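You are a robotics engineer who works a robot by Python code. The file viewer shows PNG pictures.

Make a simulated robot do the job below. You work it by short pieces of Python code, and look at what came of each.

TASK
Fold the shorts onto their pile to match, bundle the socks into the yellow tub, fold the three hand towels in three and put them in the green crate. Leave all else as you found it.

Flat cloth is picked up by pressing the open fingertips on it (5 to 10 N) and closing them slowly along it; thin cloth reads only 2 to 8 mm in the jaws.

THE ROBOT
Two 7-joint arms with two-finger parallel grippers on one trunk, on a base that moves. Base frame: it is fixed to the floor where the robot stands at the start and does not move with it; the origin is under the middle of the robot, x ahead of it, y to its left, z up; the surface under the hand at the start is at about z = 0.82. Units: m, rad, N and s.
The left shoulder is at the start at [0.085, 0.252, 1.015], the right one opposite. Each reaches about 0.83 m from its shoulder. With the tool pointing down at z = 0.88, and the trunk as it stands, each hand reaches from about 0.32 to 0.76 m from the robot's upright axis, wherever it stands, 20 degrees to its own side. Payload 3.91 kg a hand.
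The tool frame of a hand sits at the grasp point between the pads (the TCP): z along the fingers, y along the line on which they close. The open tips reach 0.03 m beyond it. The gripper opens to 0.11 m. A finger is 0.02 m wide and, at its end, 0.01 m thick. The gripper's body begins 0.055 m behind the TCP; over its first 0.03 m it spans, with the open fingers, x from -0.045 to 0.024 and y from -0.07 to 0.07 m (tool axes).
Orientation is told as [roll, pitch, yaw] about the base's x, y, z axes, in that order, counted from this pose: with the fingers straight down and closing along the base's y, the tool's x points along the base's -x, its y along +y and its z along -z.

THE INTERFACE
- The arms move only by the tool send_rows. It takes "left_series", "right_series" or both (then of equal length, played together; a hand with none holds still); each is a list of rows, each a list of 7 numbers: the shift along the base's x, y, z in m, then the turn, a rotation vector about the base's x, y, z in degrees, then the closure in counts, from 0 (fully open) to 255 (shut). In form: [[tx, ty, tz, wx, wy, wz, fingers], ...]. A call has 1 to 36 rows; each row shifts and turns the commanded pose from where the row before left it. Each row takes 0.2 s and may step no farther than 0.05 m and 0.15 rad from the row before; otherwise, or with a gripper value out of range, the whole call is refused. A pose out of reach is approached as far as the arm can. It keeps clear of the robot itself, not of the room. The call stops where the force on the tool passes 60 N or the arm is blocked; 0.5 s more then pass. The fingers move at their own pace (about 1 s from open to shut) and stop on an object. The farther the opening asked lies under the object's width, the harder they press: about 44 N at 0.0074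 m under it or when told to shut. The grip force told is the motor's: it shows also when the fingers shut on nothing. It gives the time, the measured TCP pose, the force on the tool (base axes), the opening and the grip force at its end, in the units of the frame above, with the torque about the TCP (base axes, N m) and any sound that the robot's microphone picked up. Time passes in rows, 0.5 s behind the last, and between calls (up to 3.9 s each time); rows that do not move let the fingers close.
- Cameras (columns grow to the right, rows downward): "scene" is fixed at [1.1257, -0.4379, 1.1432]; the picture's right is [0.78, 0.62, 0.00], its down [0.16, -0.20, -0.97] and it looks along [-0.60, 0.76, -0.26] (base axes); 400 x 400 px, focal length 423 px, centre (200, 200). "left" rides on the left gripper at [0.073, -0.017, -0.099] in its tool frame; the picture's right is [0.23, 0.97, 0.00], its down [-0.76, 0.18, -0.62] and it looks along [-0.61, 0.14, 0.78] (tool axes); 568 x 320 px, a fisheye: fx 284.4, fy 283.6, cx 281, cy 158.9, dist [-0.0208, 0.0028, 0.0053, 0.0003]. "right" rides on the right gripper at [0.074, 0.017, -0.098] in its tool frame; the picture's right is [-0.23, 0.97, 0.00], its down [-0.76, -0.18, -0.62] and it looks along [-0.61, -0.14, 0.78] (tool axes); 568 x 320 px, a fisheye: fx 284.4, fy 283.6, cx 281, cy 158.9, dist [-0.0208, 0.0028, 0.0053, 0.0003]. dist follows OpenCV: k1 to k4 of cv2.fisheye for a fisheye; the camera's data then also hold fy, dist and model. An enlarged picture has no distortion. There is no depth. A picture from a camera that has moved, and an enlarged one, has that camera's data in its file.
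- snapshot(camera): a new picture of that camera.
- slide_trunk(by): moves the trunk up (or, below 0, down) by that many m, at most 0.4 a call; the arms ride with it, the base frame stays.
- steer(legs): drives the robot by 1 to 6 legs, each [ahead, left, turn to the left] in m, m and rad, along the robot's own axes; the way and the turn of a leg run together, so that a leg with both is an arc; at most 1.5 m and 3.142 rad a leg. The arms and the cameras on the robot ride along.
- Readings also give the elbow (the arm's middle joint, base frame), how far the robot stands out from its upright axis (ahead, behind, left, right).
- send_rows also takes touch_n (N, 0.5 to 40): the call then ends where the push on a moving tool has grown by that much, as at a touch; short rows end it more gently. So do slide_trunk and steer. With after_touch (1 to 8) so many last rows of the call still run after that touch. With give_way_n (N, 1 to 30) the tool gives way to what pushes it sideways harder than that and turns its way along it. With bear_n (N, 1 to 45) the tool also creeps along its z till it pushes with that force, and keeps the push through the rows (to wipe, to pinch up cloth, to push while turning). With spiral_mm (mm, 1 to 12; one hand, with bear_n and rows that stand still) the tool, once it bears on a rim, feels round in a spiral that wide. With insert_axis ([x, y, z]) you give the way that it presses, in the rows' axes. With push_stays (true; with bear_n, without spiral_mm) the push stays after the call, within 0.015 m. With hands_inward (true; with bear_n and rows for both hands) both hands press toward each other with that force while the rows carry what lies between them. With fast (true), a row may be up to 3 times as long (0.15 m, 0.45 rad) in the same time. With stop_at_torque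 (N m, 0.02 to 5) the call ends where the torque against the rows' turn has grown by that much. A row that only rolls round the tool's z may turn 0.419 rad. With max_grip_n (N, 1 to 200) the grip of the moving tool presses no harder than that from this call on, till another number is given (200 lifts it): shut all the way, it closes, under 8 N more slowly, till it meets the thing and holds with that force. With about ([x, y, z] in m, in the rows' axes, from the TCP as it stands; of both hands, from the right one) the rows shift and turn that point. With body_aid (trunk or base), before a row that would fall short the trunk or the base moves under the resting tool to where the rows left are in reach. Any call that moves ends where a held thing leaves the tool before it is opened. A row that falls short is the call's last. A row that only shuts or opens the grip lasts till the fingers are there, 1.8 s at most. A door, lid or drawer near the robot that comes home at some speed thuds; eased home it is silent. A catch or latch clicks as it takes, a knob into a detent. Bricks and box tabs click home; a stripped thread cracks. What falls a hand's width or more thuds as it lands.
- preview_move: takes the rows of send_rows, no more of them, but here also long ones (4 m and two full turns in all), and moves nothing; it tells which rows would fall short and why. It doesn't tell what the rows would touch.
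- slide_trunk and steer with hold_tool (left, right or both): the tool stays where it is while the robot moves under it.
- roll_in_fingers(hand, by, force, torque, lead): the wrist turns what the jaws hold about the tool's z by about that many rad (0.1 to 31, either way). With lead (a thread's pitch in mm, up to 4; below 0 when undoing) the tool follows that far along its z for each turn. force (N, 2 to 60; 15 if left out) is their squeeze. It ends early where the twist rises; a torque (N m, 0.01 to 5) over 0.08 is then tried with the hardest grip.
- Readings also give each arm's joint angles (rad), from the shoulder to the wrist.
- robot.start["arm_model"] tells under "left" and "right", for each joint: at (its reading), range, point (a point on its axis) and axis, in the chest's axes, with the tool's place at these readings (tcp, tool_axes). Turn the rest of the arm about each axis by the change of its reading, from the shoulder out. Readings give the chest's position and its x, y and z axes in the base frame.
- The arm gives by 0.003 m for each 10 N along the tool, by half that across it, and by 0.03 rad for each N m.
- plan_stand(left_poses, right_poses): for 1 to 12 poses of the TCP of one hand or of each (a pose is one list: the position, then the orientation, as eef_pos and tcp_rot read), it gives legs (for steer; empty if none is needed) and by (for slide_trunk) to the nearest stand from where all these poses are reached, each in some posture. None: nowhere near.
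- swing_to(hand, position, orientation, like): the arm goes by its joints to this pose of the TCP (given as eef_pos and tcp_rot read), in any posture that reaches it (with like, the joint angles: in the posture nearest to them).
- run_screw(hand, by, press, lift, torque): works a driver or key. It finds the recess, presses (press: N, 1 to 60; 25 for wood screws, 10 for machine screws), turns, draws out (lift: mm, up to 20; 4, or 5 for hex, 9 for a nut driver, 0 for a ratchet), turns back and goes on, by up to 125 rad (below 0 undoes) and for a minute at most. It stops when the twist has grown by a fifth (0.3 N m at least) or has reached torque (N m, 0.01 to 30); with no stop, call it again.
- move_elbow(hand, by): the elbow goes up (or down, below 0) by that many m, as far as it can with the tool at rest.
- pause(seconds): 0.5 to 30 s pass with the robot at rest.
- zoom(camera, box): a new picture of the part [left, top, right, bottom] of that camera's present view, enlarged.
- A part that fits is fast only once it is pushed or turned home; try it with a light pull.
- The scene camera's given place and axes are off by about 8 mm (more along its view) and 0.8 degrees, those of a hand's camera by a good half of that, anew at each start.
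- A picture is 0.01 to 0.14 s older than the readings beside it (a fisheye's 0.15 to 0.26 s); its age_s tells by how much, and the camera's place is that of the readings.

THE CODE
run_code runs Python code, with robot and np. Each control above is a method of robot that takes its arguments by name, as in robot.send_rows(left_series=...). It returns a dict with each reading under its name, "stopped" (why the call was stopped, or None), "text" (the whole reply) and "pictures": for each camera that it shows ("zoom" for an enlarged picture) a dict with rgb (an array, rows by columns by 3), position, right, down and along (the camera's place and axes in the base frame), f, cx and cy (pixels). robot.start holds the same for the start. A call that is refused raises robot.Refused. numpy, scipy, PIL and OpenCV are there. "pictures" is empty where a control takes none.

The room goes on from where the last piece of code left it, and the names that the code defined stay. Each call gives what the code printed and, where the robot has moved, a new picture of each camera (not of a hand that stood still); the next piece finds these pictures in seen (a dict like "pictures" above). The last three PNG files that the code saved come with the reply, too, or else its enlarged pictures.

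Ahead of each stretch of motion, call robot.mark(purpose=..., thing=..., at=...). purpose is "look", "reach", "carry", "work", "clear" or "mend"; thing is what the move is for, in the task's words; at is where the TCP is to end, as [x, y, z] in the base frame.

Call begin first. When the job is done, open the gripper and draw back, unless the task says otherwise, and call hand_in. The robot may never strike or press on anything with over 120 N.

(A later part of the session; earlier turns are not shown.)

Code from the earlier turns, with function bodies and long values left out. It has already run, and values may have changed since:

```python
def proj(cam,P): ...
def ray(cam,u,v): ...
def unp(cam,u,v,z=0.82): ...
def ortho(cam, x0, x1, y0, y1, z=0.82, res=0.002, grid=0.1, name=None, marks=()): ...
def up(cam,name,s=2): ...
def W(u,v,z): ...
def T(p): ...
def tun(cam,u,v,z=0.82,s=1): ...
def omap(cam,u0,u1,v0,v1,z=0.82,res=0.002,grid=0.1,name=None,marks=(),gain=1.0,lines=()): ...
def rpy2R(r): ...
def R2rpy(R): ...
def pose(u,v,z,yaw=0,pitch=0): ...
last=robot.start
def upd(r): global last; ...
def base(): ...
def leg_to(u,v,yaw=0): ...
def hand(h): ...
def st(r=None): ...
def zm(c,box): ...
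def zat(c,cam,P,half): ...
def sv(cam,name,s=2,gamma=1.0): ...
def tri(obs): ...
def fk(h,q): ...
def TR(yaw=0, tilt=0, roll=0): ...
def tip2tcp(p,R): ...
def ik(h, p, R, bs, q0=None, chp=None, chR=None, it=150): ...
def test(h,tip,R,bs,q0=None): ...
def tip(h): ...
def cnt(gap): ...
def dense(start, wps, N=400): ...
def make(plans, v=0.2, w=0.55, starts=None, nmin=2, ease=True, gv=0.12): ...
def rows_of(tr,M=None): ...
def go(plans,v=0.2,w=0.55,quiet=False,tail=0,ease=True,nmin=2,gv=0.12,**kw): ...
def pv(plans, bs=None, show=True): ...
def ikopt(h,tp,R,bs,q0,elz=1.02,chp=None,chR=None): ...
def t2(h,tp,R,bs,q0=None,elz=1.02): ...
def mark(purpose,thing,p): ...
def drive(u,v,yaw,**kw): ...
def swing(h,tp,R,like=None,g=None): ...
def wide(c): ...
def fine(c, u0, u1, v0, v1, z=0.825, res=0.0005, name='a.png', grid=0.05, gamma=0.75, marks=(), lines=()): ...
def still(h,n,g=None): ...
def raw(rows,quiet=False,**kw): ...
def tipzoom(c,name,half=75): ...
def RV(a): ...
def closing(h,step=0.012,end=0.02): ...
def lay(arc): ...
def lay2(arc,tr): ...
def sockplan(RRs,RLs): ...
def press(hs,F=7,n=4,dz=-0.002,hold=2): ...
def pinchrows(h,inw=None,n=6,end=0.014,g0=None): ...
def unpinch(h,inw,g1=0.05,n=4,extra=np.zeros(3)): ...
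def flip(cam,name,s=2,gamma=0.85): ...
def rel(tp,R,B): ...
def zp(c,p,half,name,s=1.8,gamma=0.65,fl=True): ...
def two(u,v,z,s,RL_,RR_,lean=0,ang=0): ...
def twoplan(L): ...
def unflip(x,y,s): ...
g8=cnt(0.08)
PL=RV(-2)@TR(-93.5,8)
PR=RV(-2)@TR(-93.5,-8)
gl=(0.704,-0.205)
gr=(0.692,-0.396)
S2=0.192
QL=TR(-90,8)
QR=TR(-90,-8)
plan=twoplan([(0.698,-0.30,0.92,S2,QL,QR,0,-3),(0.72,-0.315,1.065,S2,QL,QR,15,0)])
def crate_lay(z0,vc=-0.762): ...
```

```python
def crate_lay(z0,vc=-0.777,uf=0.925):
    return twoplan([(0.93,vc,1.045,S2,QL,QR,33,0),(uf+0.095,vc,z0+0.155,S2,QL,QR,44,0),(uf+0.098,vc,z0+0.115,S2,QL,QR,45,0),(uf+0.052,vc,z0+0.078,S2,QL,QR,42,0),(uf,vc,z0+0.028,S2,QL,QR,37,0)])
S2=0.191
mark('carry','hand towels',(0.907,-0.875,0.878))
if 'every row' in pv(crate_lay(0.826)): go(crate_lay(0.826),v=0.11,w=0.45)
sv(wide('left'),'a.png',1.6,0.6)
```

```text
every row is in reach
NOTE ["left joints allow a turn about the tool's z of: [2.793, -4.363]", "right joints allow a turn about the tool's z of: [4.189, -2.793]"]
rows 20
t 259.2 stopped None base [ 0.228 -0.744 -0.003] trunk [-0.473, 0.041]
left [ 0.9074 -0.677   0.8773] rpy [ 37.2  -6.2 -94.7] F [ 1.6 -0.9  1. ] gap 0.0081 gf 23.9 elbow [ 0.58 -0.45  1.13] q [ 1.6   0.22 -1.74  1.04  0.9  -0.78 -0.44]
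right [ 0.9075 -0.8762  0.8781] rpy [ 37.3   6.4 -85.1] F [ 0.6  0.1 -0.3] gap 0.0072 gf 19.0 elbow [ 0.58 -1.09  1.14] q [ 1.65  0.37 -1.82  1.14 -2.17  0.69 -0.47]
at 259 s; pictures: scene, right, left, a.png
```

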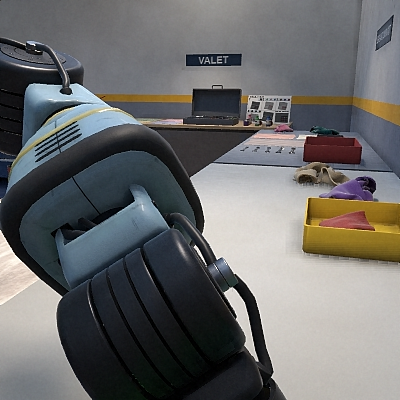

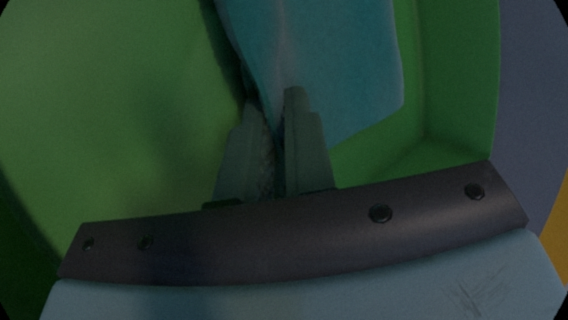

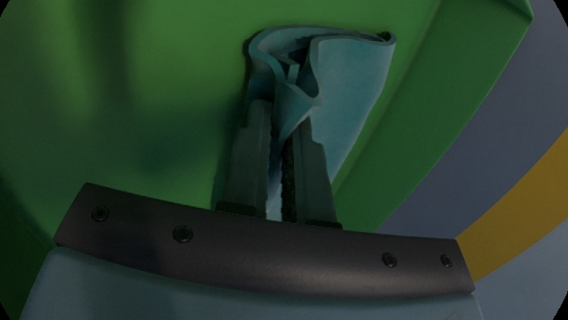

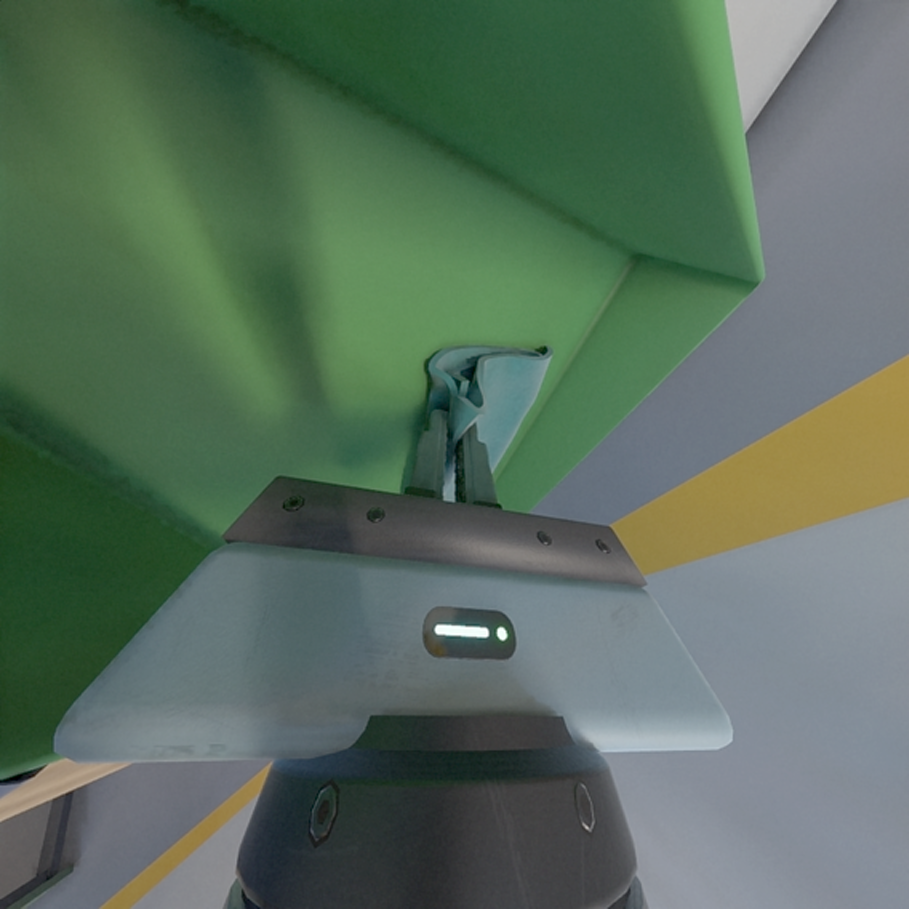

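```python
def crate_release(z0,vc=-0.777,uf=0.925):
    g=cnt(0.034)
    plan=twoplan([(uf-0.035,vc,z0+0.072,S2,QL,QR,37,0),(uf-0.06,vc,z0+0.15,S2+0.03,QL,QR,28,0)])
    plan['left'].append(((0.78,-0.62,1.07),TR(-45,12))); plan['right'].append(((0.78,-0.90,1.07),TR(-30,12)))
    if 'every row' in pv(plan):
        mark('clear','hand towels',(0.775,-0.9,1.1))
        raw({h:[[0,0,0,0,0,0,g]] for h in ('left','right')},quiet=True); go(plan,v=0.15,w=0.65)
crate_release(0.826)
fine('left',0.72,1.16,-1.02,-0.53,name='a.png',res=0.0006,z=0.838,gamma=0.6); fine('right',0.72,1.16,-1.02,-0.53,name='b.png',res=0.0006,z=0.838,gamma=0.6);
```

```text
every row is in reach
NOTE ['left_mean force: [1.59, 0.02, 0.92]', 'right_mean force: [0.64, -0.21, -0.26]', "left joints allow a turn about the tool's z of: [2.793, -4.363]", "right joints allow a turn about the tool's z of: [4.189, -2.793]"]
NOTE ["left joints allow a turn about the tool's z of: [3.142, -2.793]", "right joints allow a turn about the tool's z of: [4.538, -1.396]"]
rows 15
t 263.4 stopped None base [ 0.228 -0.744 -0.003] trunk [-0.473, 0.041]
left [ 0.7752 -0.6157  1.0997] rpy [  0.3 -12.2 -45.2] F [ 0.2 -0.2  0.3] gap 0.0342 gf 0.1 elbow [ 0.56 -0.34  1.25] q [ 1.94  0.55 -1.5   1.57  1.59 -1.48  0.24]
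right [ 0.7748 -0.8973  1.0993] rpy [ -0.2 -12.  -29.9] F [ 0.9 -0.4 -0.5] gap 0.0342 gf 0.0 elbow [ 0.56 -1.13  1.3 ] q [ 2.13  0.5  -1.76  1.57 -1.54  1.52 -1.57]
at 263 s; pictures: scene, right, left, a.png, b.png
```

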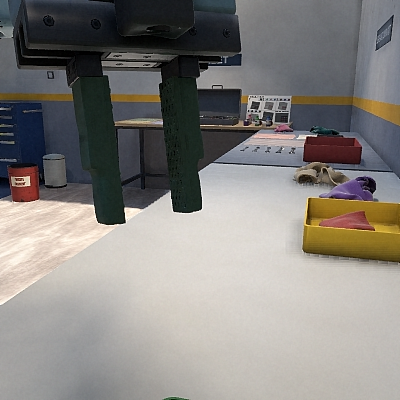

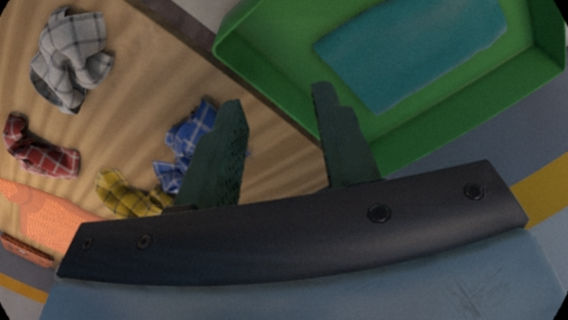

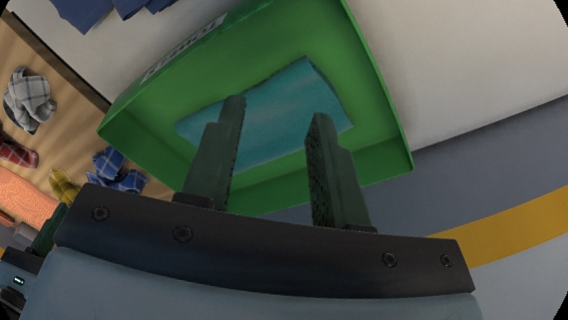

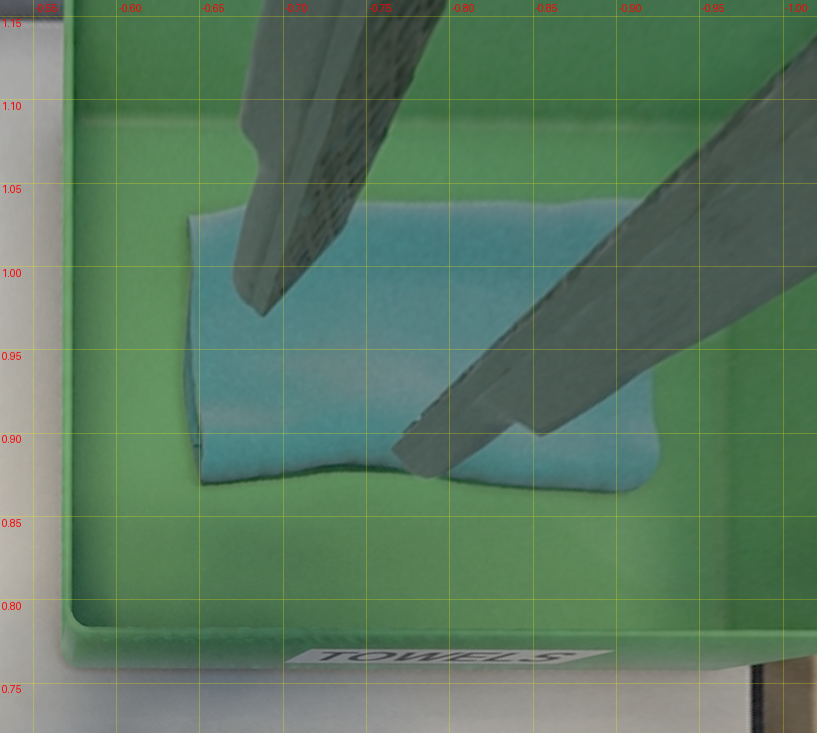

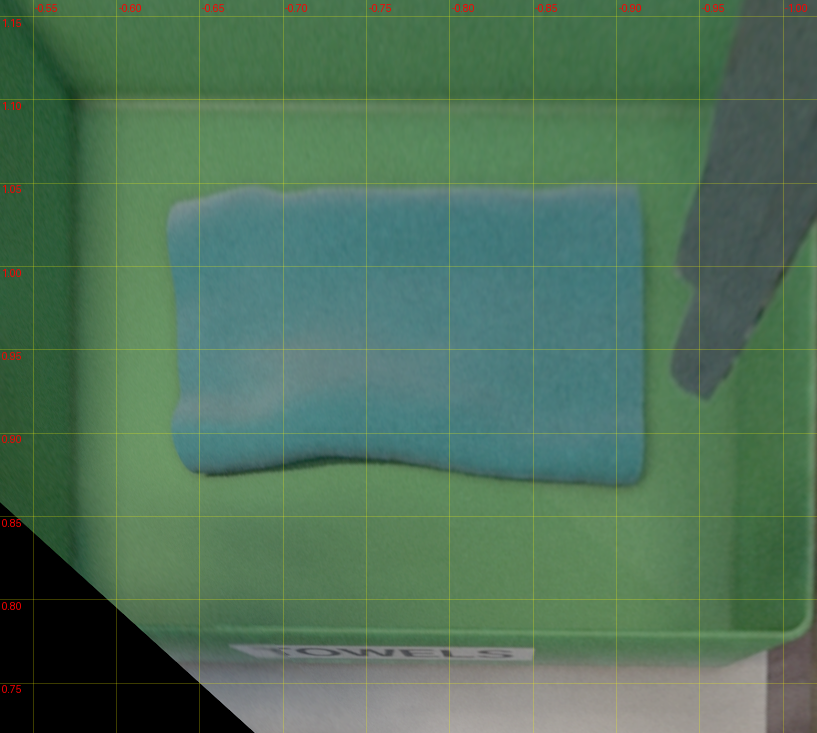

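```python
mark('reach','hand towels',(0.86,0.33,1.08))
drive(0.25,0.45,0)
plan={'left':[((0.90,0.55,1.04),TR(-25,18))],'right':[((0.88,0.30,1.04),TR(20,18))]}
if 'every row' in pv(plan): go(plan,v=0.2,w=0.7)
fine('left',0.8,1.18,0.24,0.62,name='a.png',res=0.00035,z=0.84,gamma=0.6); fine('right',0.8,1.18,0.24,0.62,name='b.png',res=0.00035,z=0.84,gamma=0.6);
```

```text
every row is in reach
NOTE ["left joints allow a turn about the tool's z of: [3.316, -2.618]", "right joints allow a turn about the tool's z of: [5.585, -0.349]"]
rows 8
t 276.0 stopped None base [0.249 0.458 0.007] trunk [-0.474, 0.041]
left [0.8925 0.5531 1.0688] rpy [  0.2 -17.8 -25. ] F [ 0.7 -0.3  0.8] gap 0.0342 gf 0.1 elbow [0.61 0.78 1.23] q [ 1.89  0.3  -1.53  1.12  1.45 -1.34  0.4 ]
right [0.8713 0.2955 1.0689] rpy [  0.2 -18.3  20. ] F [ 1.2 -0.3 -0.4] gap 0.0342 gf 0.0 elbow [0.59 0.07 1.26] q [ 1.99  0.53 -1.7   1.36 -1.6   1.25 -2.63]
at 276 s; pictures: scene, right, left, a.png, b.png
```

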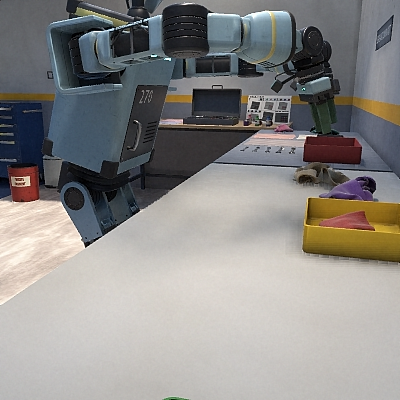

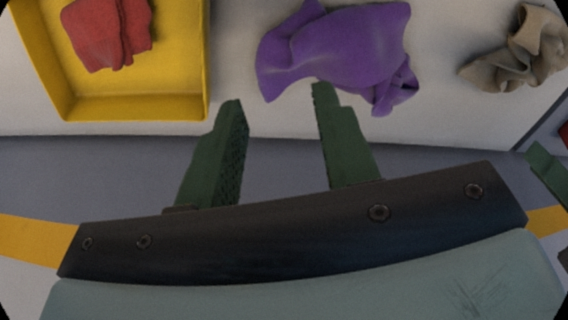

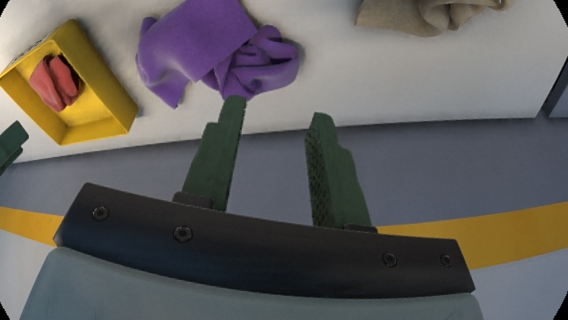

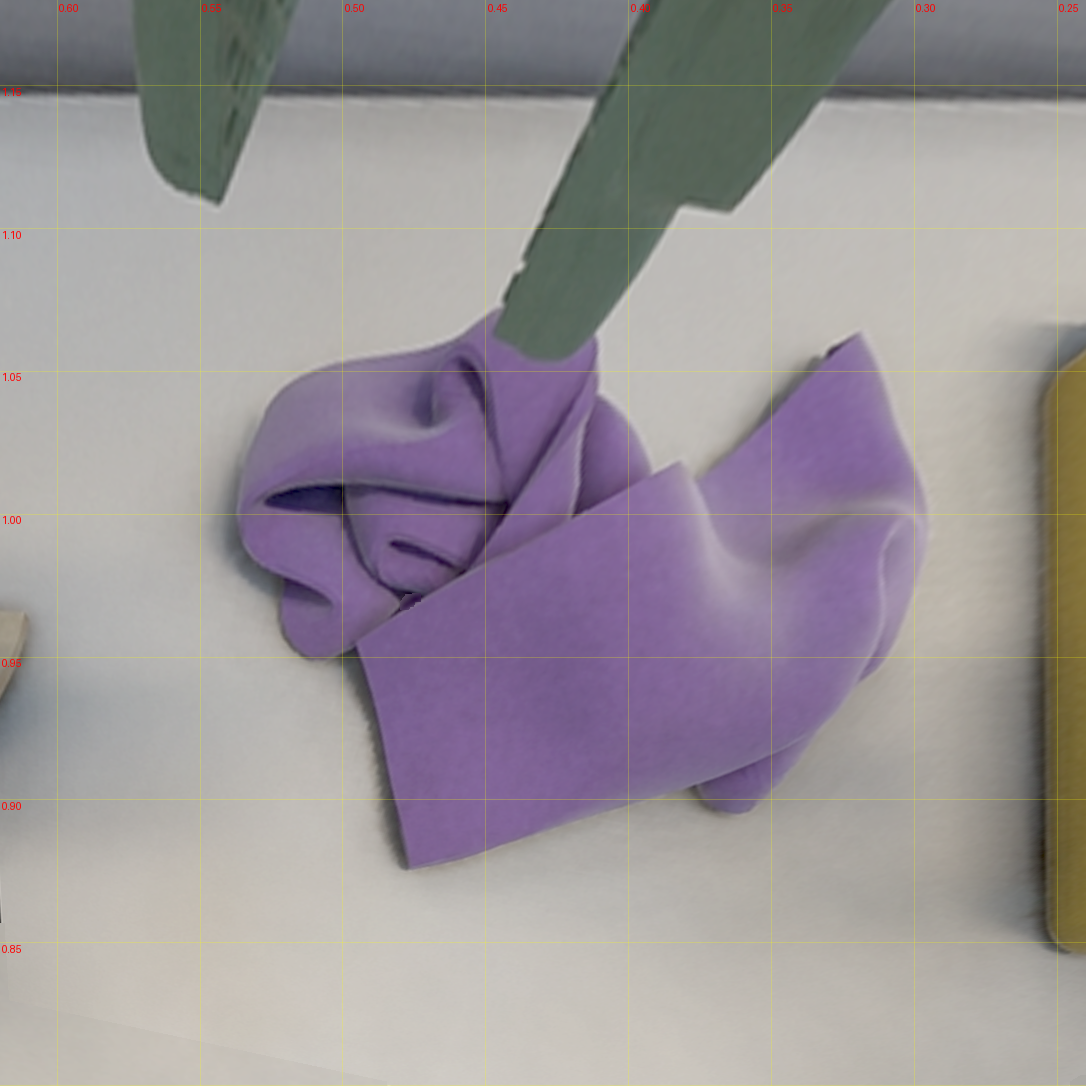

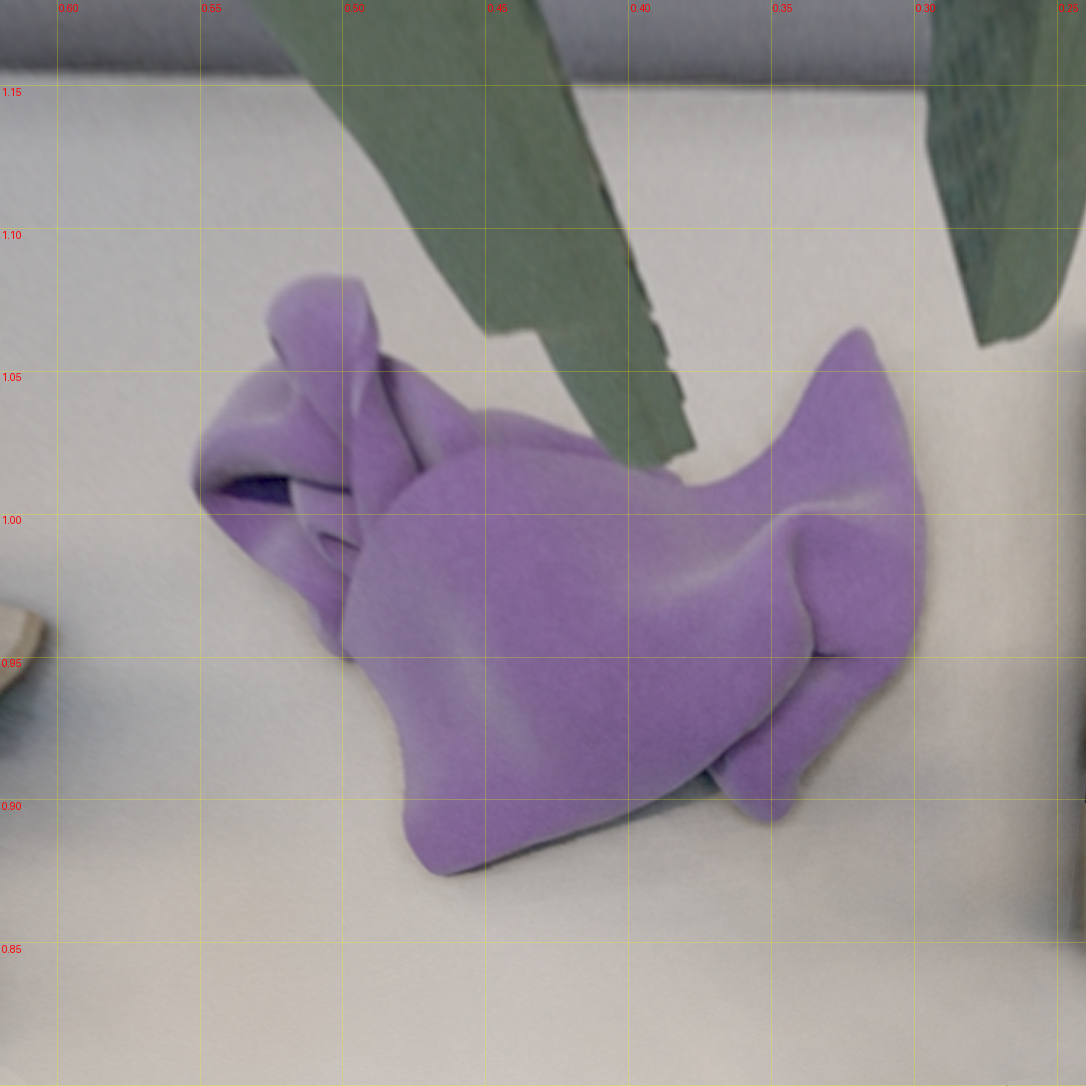

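```python
pL=zp('left',(0.97,0.44,0.85),70,'a.png',2,0.55); pR=zp('right',(0.98,0.39,0.85),75,'b.png',2,0.55); pS=zp('scene',(0.97,0.43,0.85),34,'c.png',2.6,0.6)
```

```text
at 276 s; pictures: a.png, b.png, c.png
```

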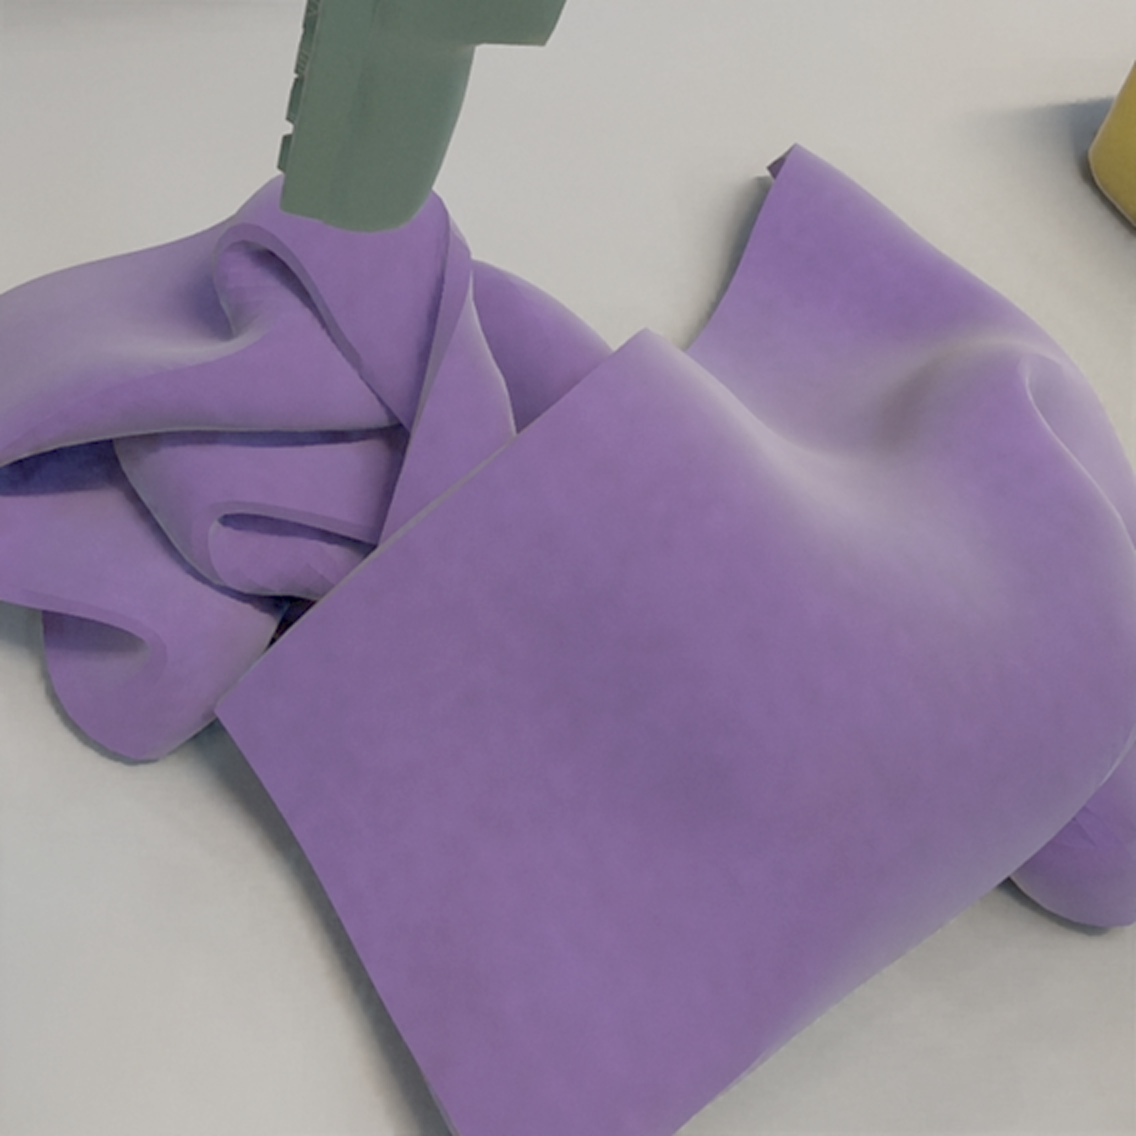

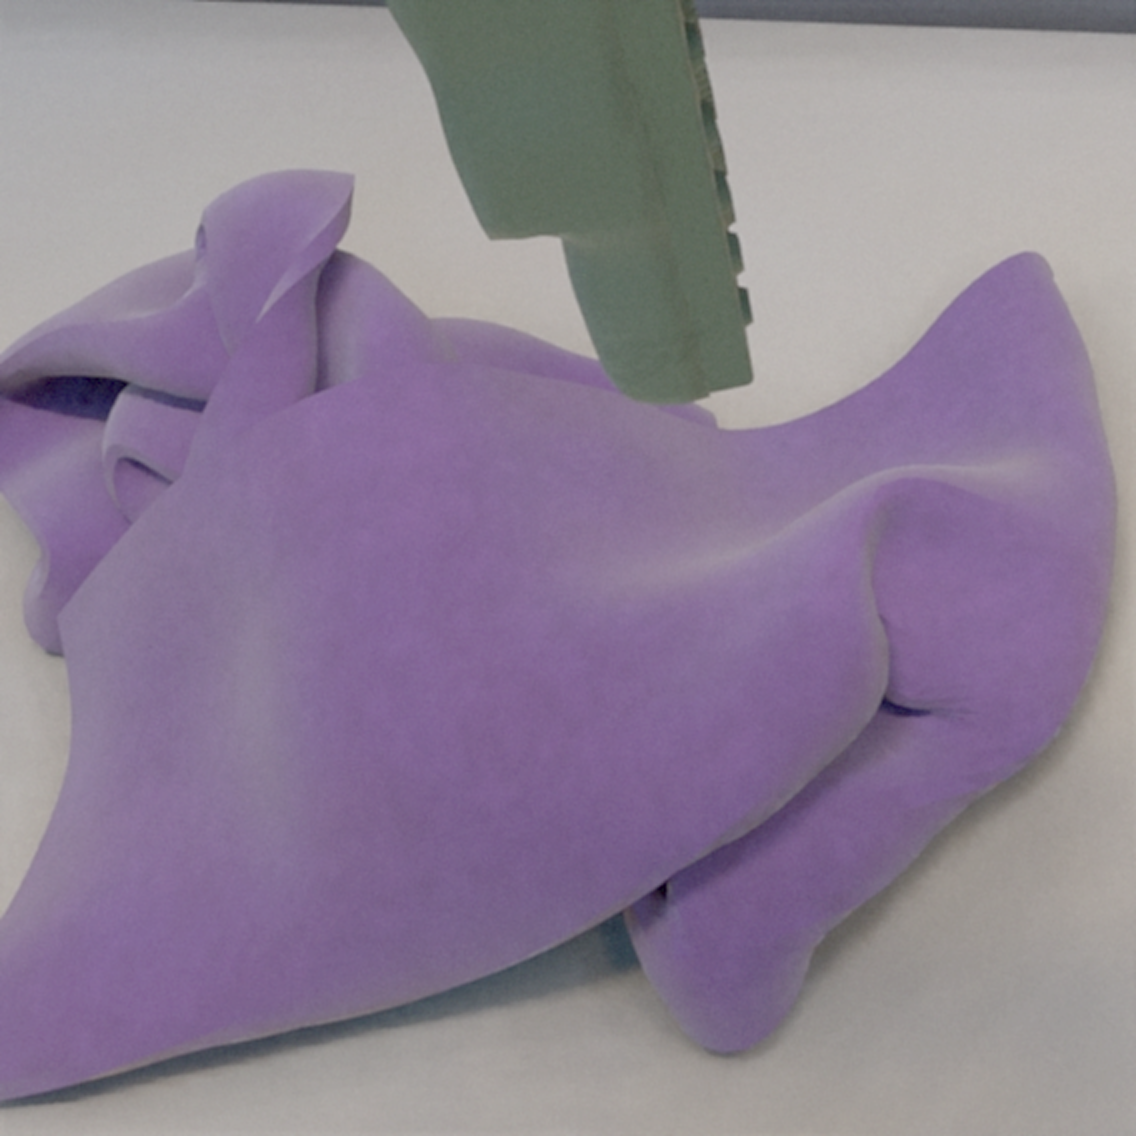

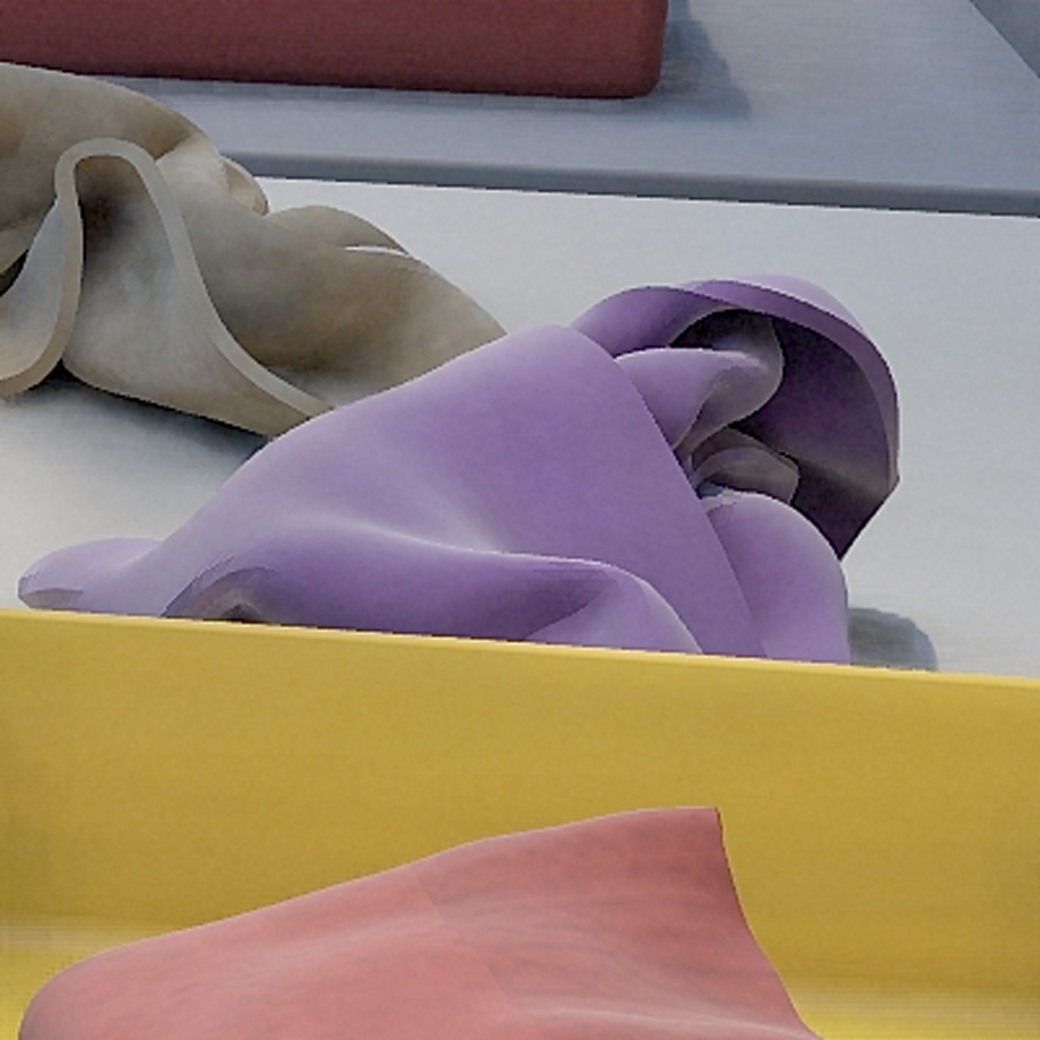

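```python
def uf(p,s=2): return (568-p[0]/s,568-p[1]/s)
def curve(cam,pts,s=2,fl=True,n=300):
    pts=np.array([uf(p,s) if fl else (p[0]/s,p[1]/s) for p in pts],float); d=np.r_[0,np.cumsum(np.linalg.norm(np.diff(pts,axis=0),axis=1))]
    t=np.linspace(0,d[-1],n); return np.c_[np.interp(t,d,pts[:,0]),np.interp(t,d,pts[:,1])]
print('corner',tri([(pL,*uf((217,710))),(pR,*uf((59,617)))]))
print('peak',tri([(pL,*uf((647,329))),(pS,560/2.6,325/2.6)]),tri([(pL,*uf((647,329))),(pR,*uf((430,365)))]))
print('valley',tri([(pL,*uf((690,350))),(pR,*uf((750,430)))]))
print('tip',tri([(pL,*uf((795,146))),(pR,*uf((1035,253)))]))
print('tucked',tun(pL,*uf((768,167)),0.826))
print('near fold',tun(pR,*uf((0,1095)),0.83))
z=zp('left',(1.06,0.325,0.835),16,'a.png',1.6,0.55)
```

```text
corner (array([0.9522, 0.4968, 0.846 ]), array([0., 0.]))
peak (array([0.9756, 0.4174, 0.8923]), array([0.0034, 0.0034])) (array([0.977 , 0.4185, 0.8954]), array([0.0005, 0.0005]))
valley (array([1.0127, 0.3747, 0.8384]), array([0.0006, 0.0006]))
tip (array([1.0654, 0.3189, 0.8392]), array([0.0008, 0.0008]))
tucked [1.07057649 0.31874397 0.826     ]
near fold [0.87863739 0.46975813 0.83      ]
at 276 s; pictures: a.png
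```

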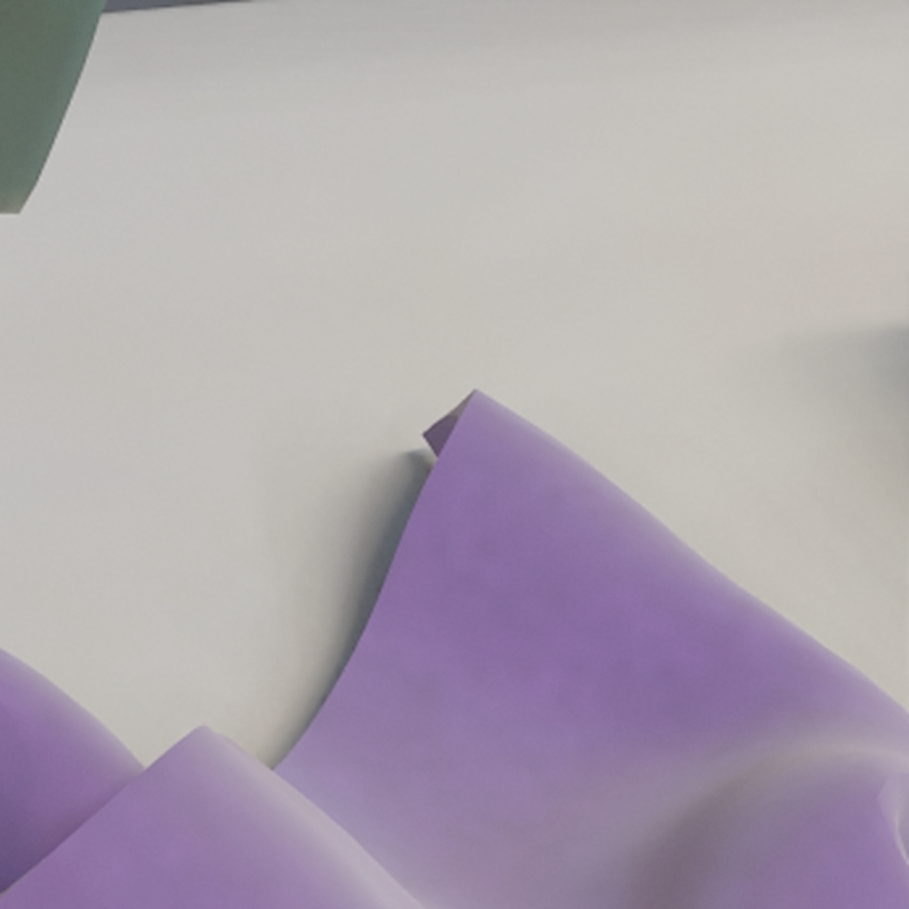

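```python
mark('reach','hand towels',(1.01,0.32,0.91))
r=upd(robot.slide_trunk(by=-0.11)); st(); print(last['chest position'],last['chest axes'])
R1=TR(0,12,-44); R2=TR(14,38)
g4=cnt(0.042); g5=cnt(0.052)
plan={'left':[((0.925,0.54,0.89),R1,g4)],'right':[((1.025,0.322,0.89),R2,g5)]}
t=pv({'left':plan['left']+[((0.935,0.52,0.845),R1),((0.935,0.47,0.845),R1)],'right':plan['right']+[((1.048,0.325,0.83),R2)]*2})
if 'every row' in t:
    go(plan,v=0.12,w=0.5)
    fine('right',0.95,1.15,0.23,0.43,name='b.png',res=0.00025,z=0.835,marks=[(1.048,0.325)],gamma=0.6); sv(wide('left'),'a.png',1.8,0.6)
```

```text
t 277.9 stopped None base [0.249 0.458 0.005] trunk [-0.364, 0.151]
left [0.8918 0.5538 0.9602] rpy [  0.2 -18.  -25.2] F [ 0.6 -0.3  0.5] gap 0.0342 gf 0.1 elbow [0.64 0.78 1.02] q [ 1.78  0.26 -0.92  1.35  0.97 -1.74  0.39]
right [0.8709 0.2958 0.96  ] rpy [  0.2 -18.1  20.1] F [ 0.6 -0.4 -0.4] gap 0.0342 gf 0.0 elbow [0.61 0.05 1.09] q [ 2.04  0.6  -1.37  1.54 -1.79  1.48 -2.56]
[0.1036, 0.5404, 1.1093] [[0.7997, 0.337, -0.4969], [-0.3883, 0.9215, 0.0], [0.4579, 0.193, 0.8678]]
every row is in reach
NOTE ["left joints allow a turn about the tool's z of: [3.491, -2.793]", "right joints allow a turn about the tool's z of: [5.934, -0.349]"]
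rows 10
t 280.3 stopped None base [0.249 0.458 0.005] trunk [-0.364, 0.151]
left [0.9188 0.5604 0.91  ] rpy [-44.7  -8.4   8.2] F [ 1.2 -0.6  0.2] gap 0.0402 gf 0.2 elbow [0.6  0.79 0.94] q [ 1.51  0.26 -0.54  1.18  1.24 -1.44  0.56]
right [1.0072 0.3176 0.9124] rpy [ -0.5 -37.7  14.2] F [ 0.4 -0.2 -0.3] gap 0.0522 gf 0.0 elbow [0.64 0.12 1.06] q [ 1.94  0.37 -1.4   1.08 -2.08  1.03 -2.6 ]
at 280 s; pictures: scene, right, left, b.png, a.png
```

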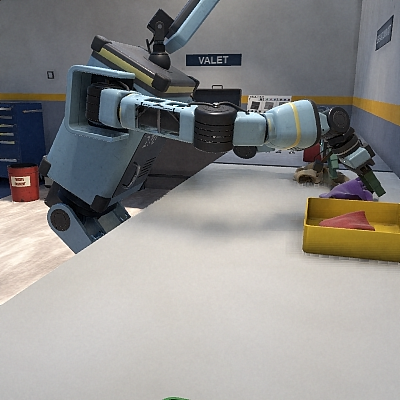

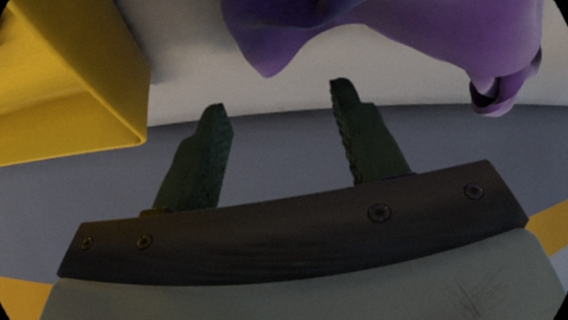

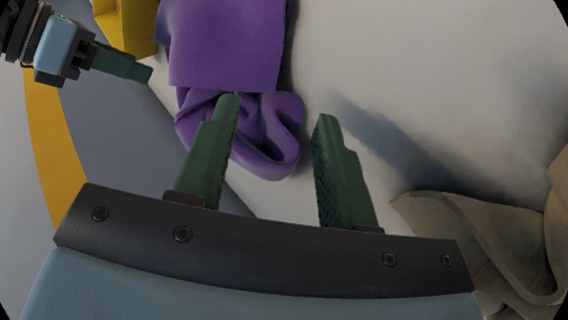

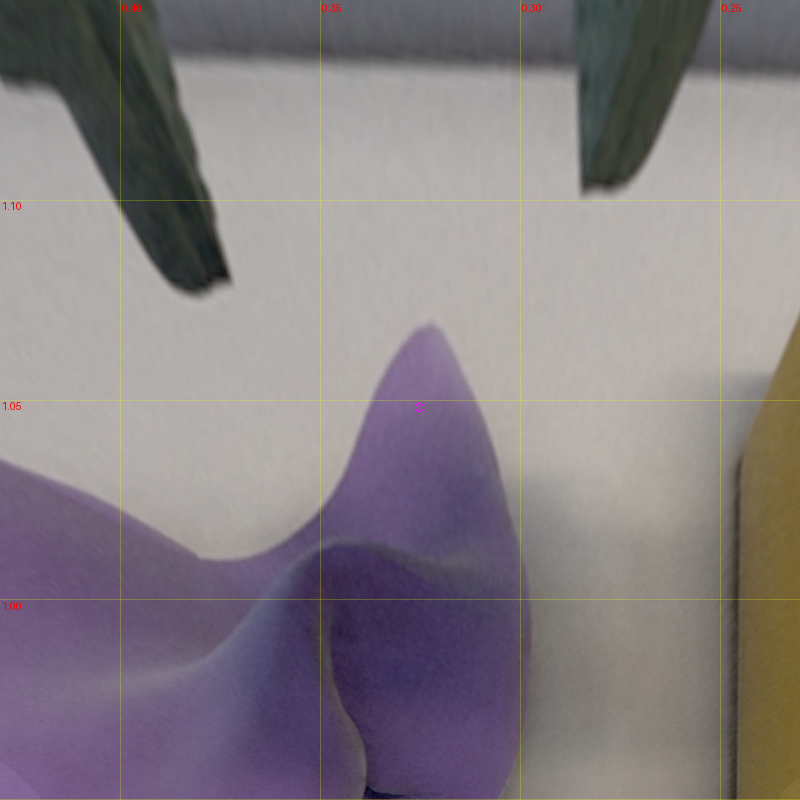

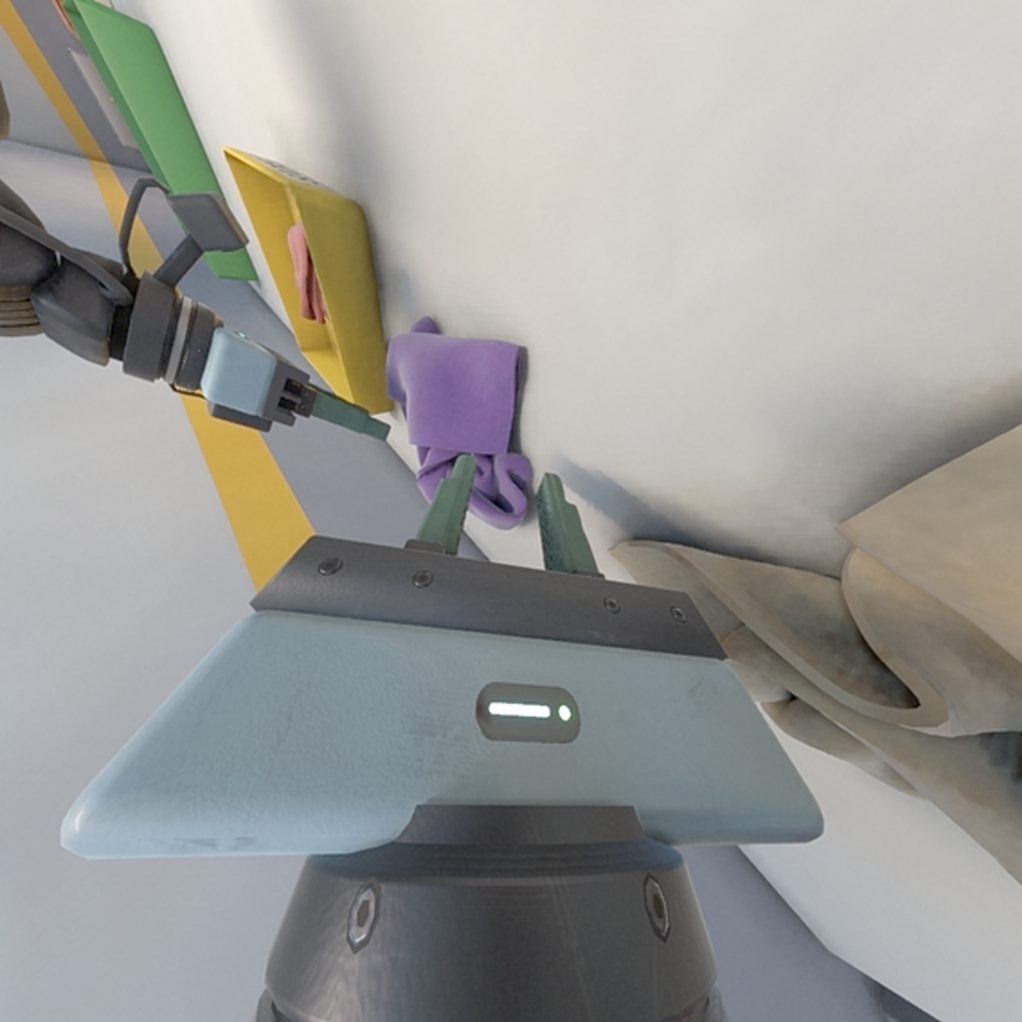

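```python
r=upd(robot.move_elbow(hand='left',by=0.16)); st()
pL2=zp('left',(0.94,0.495,0.84),45,'a.png',2,0.55,fl=False)
print(proj(pL2,W(0.9522,0.4968,0.846))*2, proj(pL2,W(0.94,0.495,0.82))*2)
```

```text
t 282.7 stopped None base [0.249 0.458 0.007] trunk [-0.364, 0.151]
left [0.9179 0.5602 0.9095] rpy [-44.6  -8.6   8.4] F [ 1.2 -0.6  0.2] gap 0.0402 gf 0.0 elbow [0.62 0.85 1.1 ] q [ 2.13  0.51 -1.84  1.19  2.32 -0.77  0.42]
right [1.0071 0.3177 0.912 ] rpy [ -0.5 -37.7  14.2] F [ 0.7 -0.5 -0.1] gap 0.0522 gf 0.0 elbow [0.64 0.12 1.06] q [ 1.94  0.37 -1.4   1.08 -2.08  1.03 -2.6 ]
[477.56189323 802.32948079] [775.31080788 529.84554247]
at 283 s; pictures: scene, a.png
```

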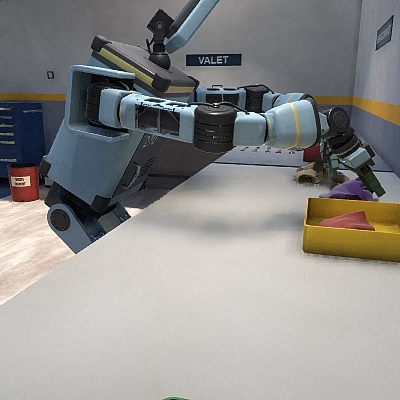

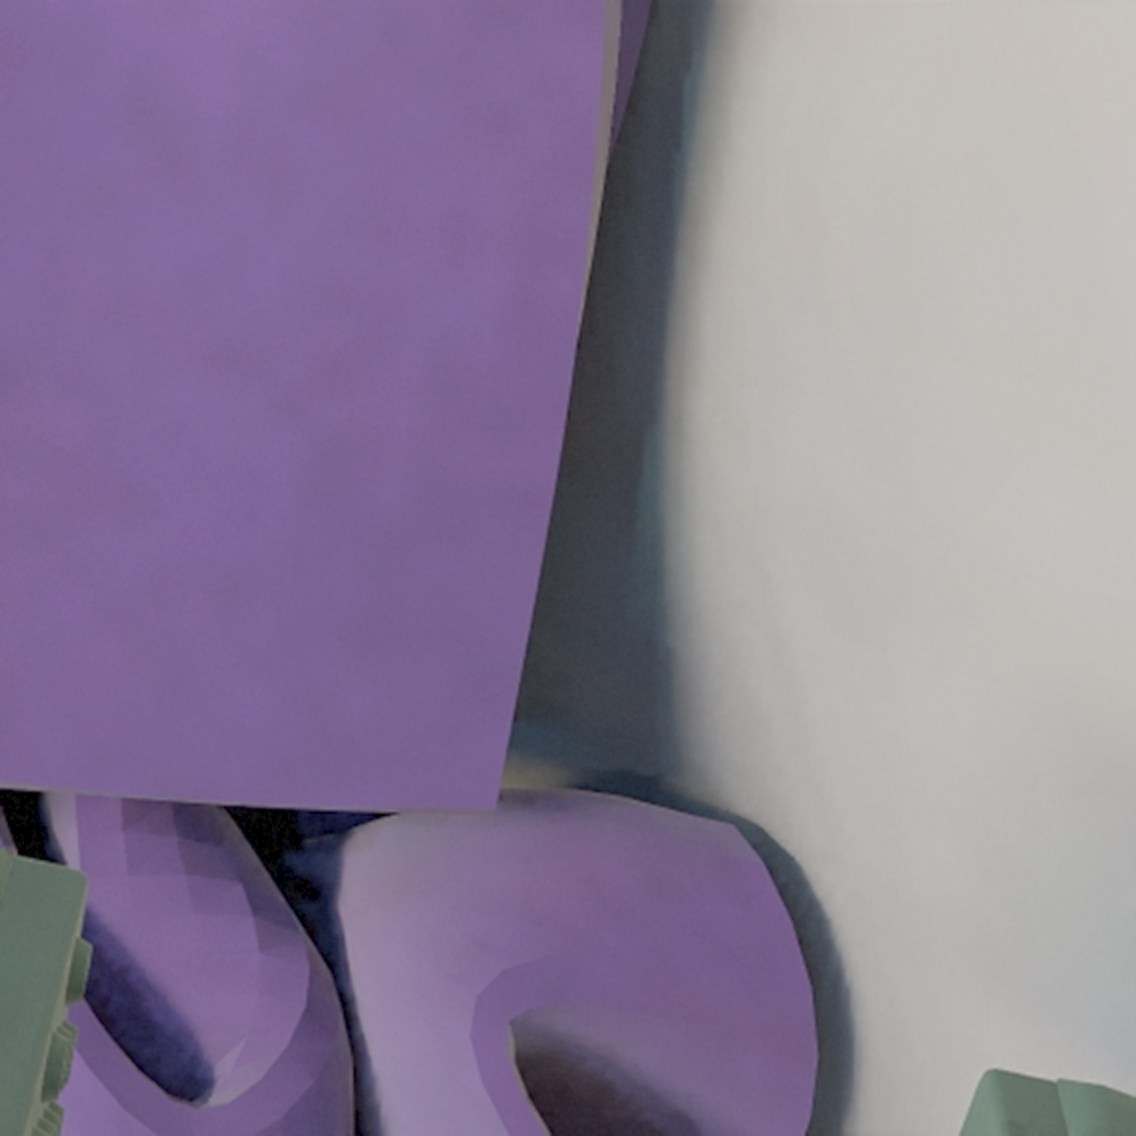

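```python
g5=cnt(0.05)
plan={'left':[((0.931,0.525,0.851),R1,g5),((0.932,0.495,0.8495),R1,g5),((0.932,0.467,0.8495),R1,g5)],'right':[((1.04,0.323,0.862),R2,g5),((1.049,0.323,0.842),R2,g5),((1.051,0.323,0.8325),R2,g5)]}
mark('reach','hand towels',(1.033,0.319,0.856))
if 'every row' in pv(plan):
    go(plan,v=0.05)
    mark('work','hand towels',(1.033,0.319,0.856))
    if max(np.linalg.norm(last['left_ft_force']),np.linalg.norm(last['right_ft_force']))<12:
        raw({h:[[0,0,0,0,0,0,cnt(0.03)],[0,0,0,0,0,0,255],[0,0,0,0,0,0,255]] for h in ('left','right')})
tipzoom('left','a.png',100); tipzoom('right','b.png',100)
```

```text
every row is in reach
NOTE ["left joints allow a turn about the tool's z of: [3.491, -2.793]", "right joints allow a turn about the tool's z of: [6.109, -0.349]"]
rows 11
t 285.4 stopped None base [0.249 0.458 0.005] trunk [-0.364, 0.151]
left [0.9266 0.4871 0.8717] rpy [-44.6  -8.6   8.4] F [ 1.2 -0.4  0.5] gap 0.0492 gf 0.1 elbow [0.64 0.79 1.08] q [ 2.06  0.32 -1.84  1.05  2.3  -0.71  0.45]
right [1.0337 0.3185 0.857 ] rpy [  0.3 -38.4  13.7] F [ 0.6 -1.   2.2] gap 0.0492 gf 0.1 elbow [0.64 0.15 1.03] q [ 1.87  0.26 -1.4   0.82 -2.05  0.88 -2.73]
NOTE ['left_mean force: [1.42, 0.1, 0.42]', 'right_mean force: [0.92, -0.68, 2.38]', "left joints allow a turn about the tool's z of: [3.491, -2.793]", "right joints allow a turn about the tool's z of: [6.109, -0.349]"]
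t 292.3 stopped None base [0.249 0.458 0.005] trunk [-0.364, 0.151]
left [0.926  0.4872 0.8708] rpy [-44.6  -8.6   8.4] F [ 1.4 -0.5  0.4] gap 0.0 gf 32.8 elbow [0.64 0.79 1.08] q [ 2.05  0.32 -1.84  1.05  2.3  -0.7   0.45]
right [1.0332 0.3193 0.857 ] rpy [  0.4 -38.1  13.8] F [ 0.7 -0.2  2.5] gap 0.0048 gf 44.1 elbow [0.64 0.15 1.03] q [ 1.87  0.26 -1.4   0.82 -2.05  0.88 -2.73]
tips {'left': array([0.9323, 0.4668, 0.8497]), 'right': array([1.0512, 0.3239, 0.8334])}
at 292 s; pictures: scene, right, left, a.png, b.png
```

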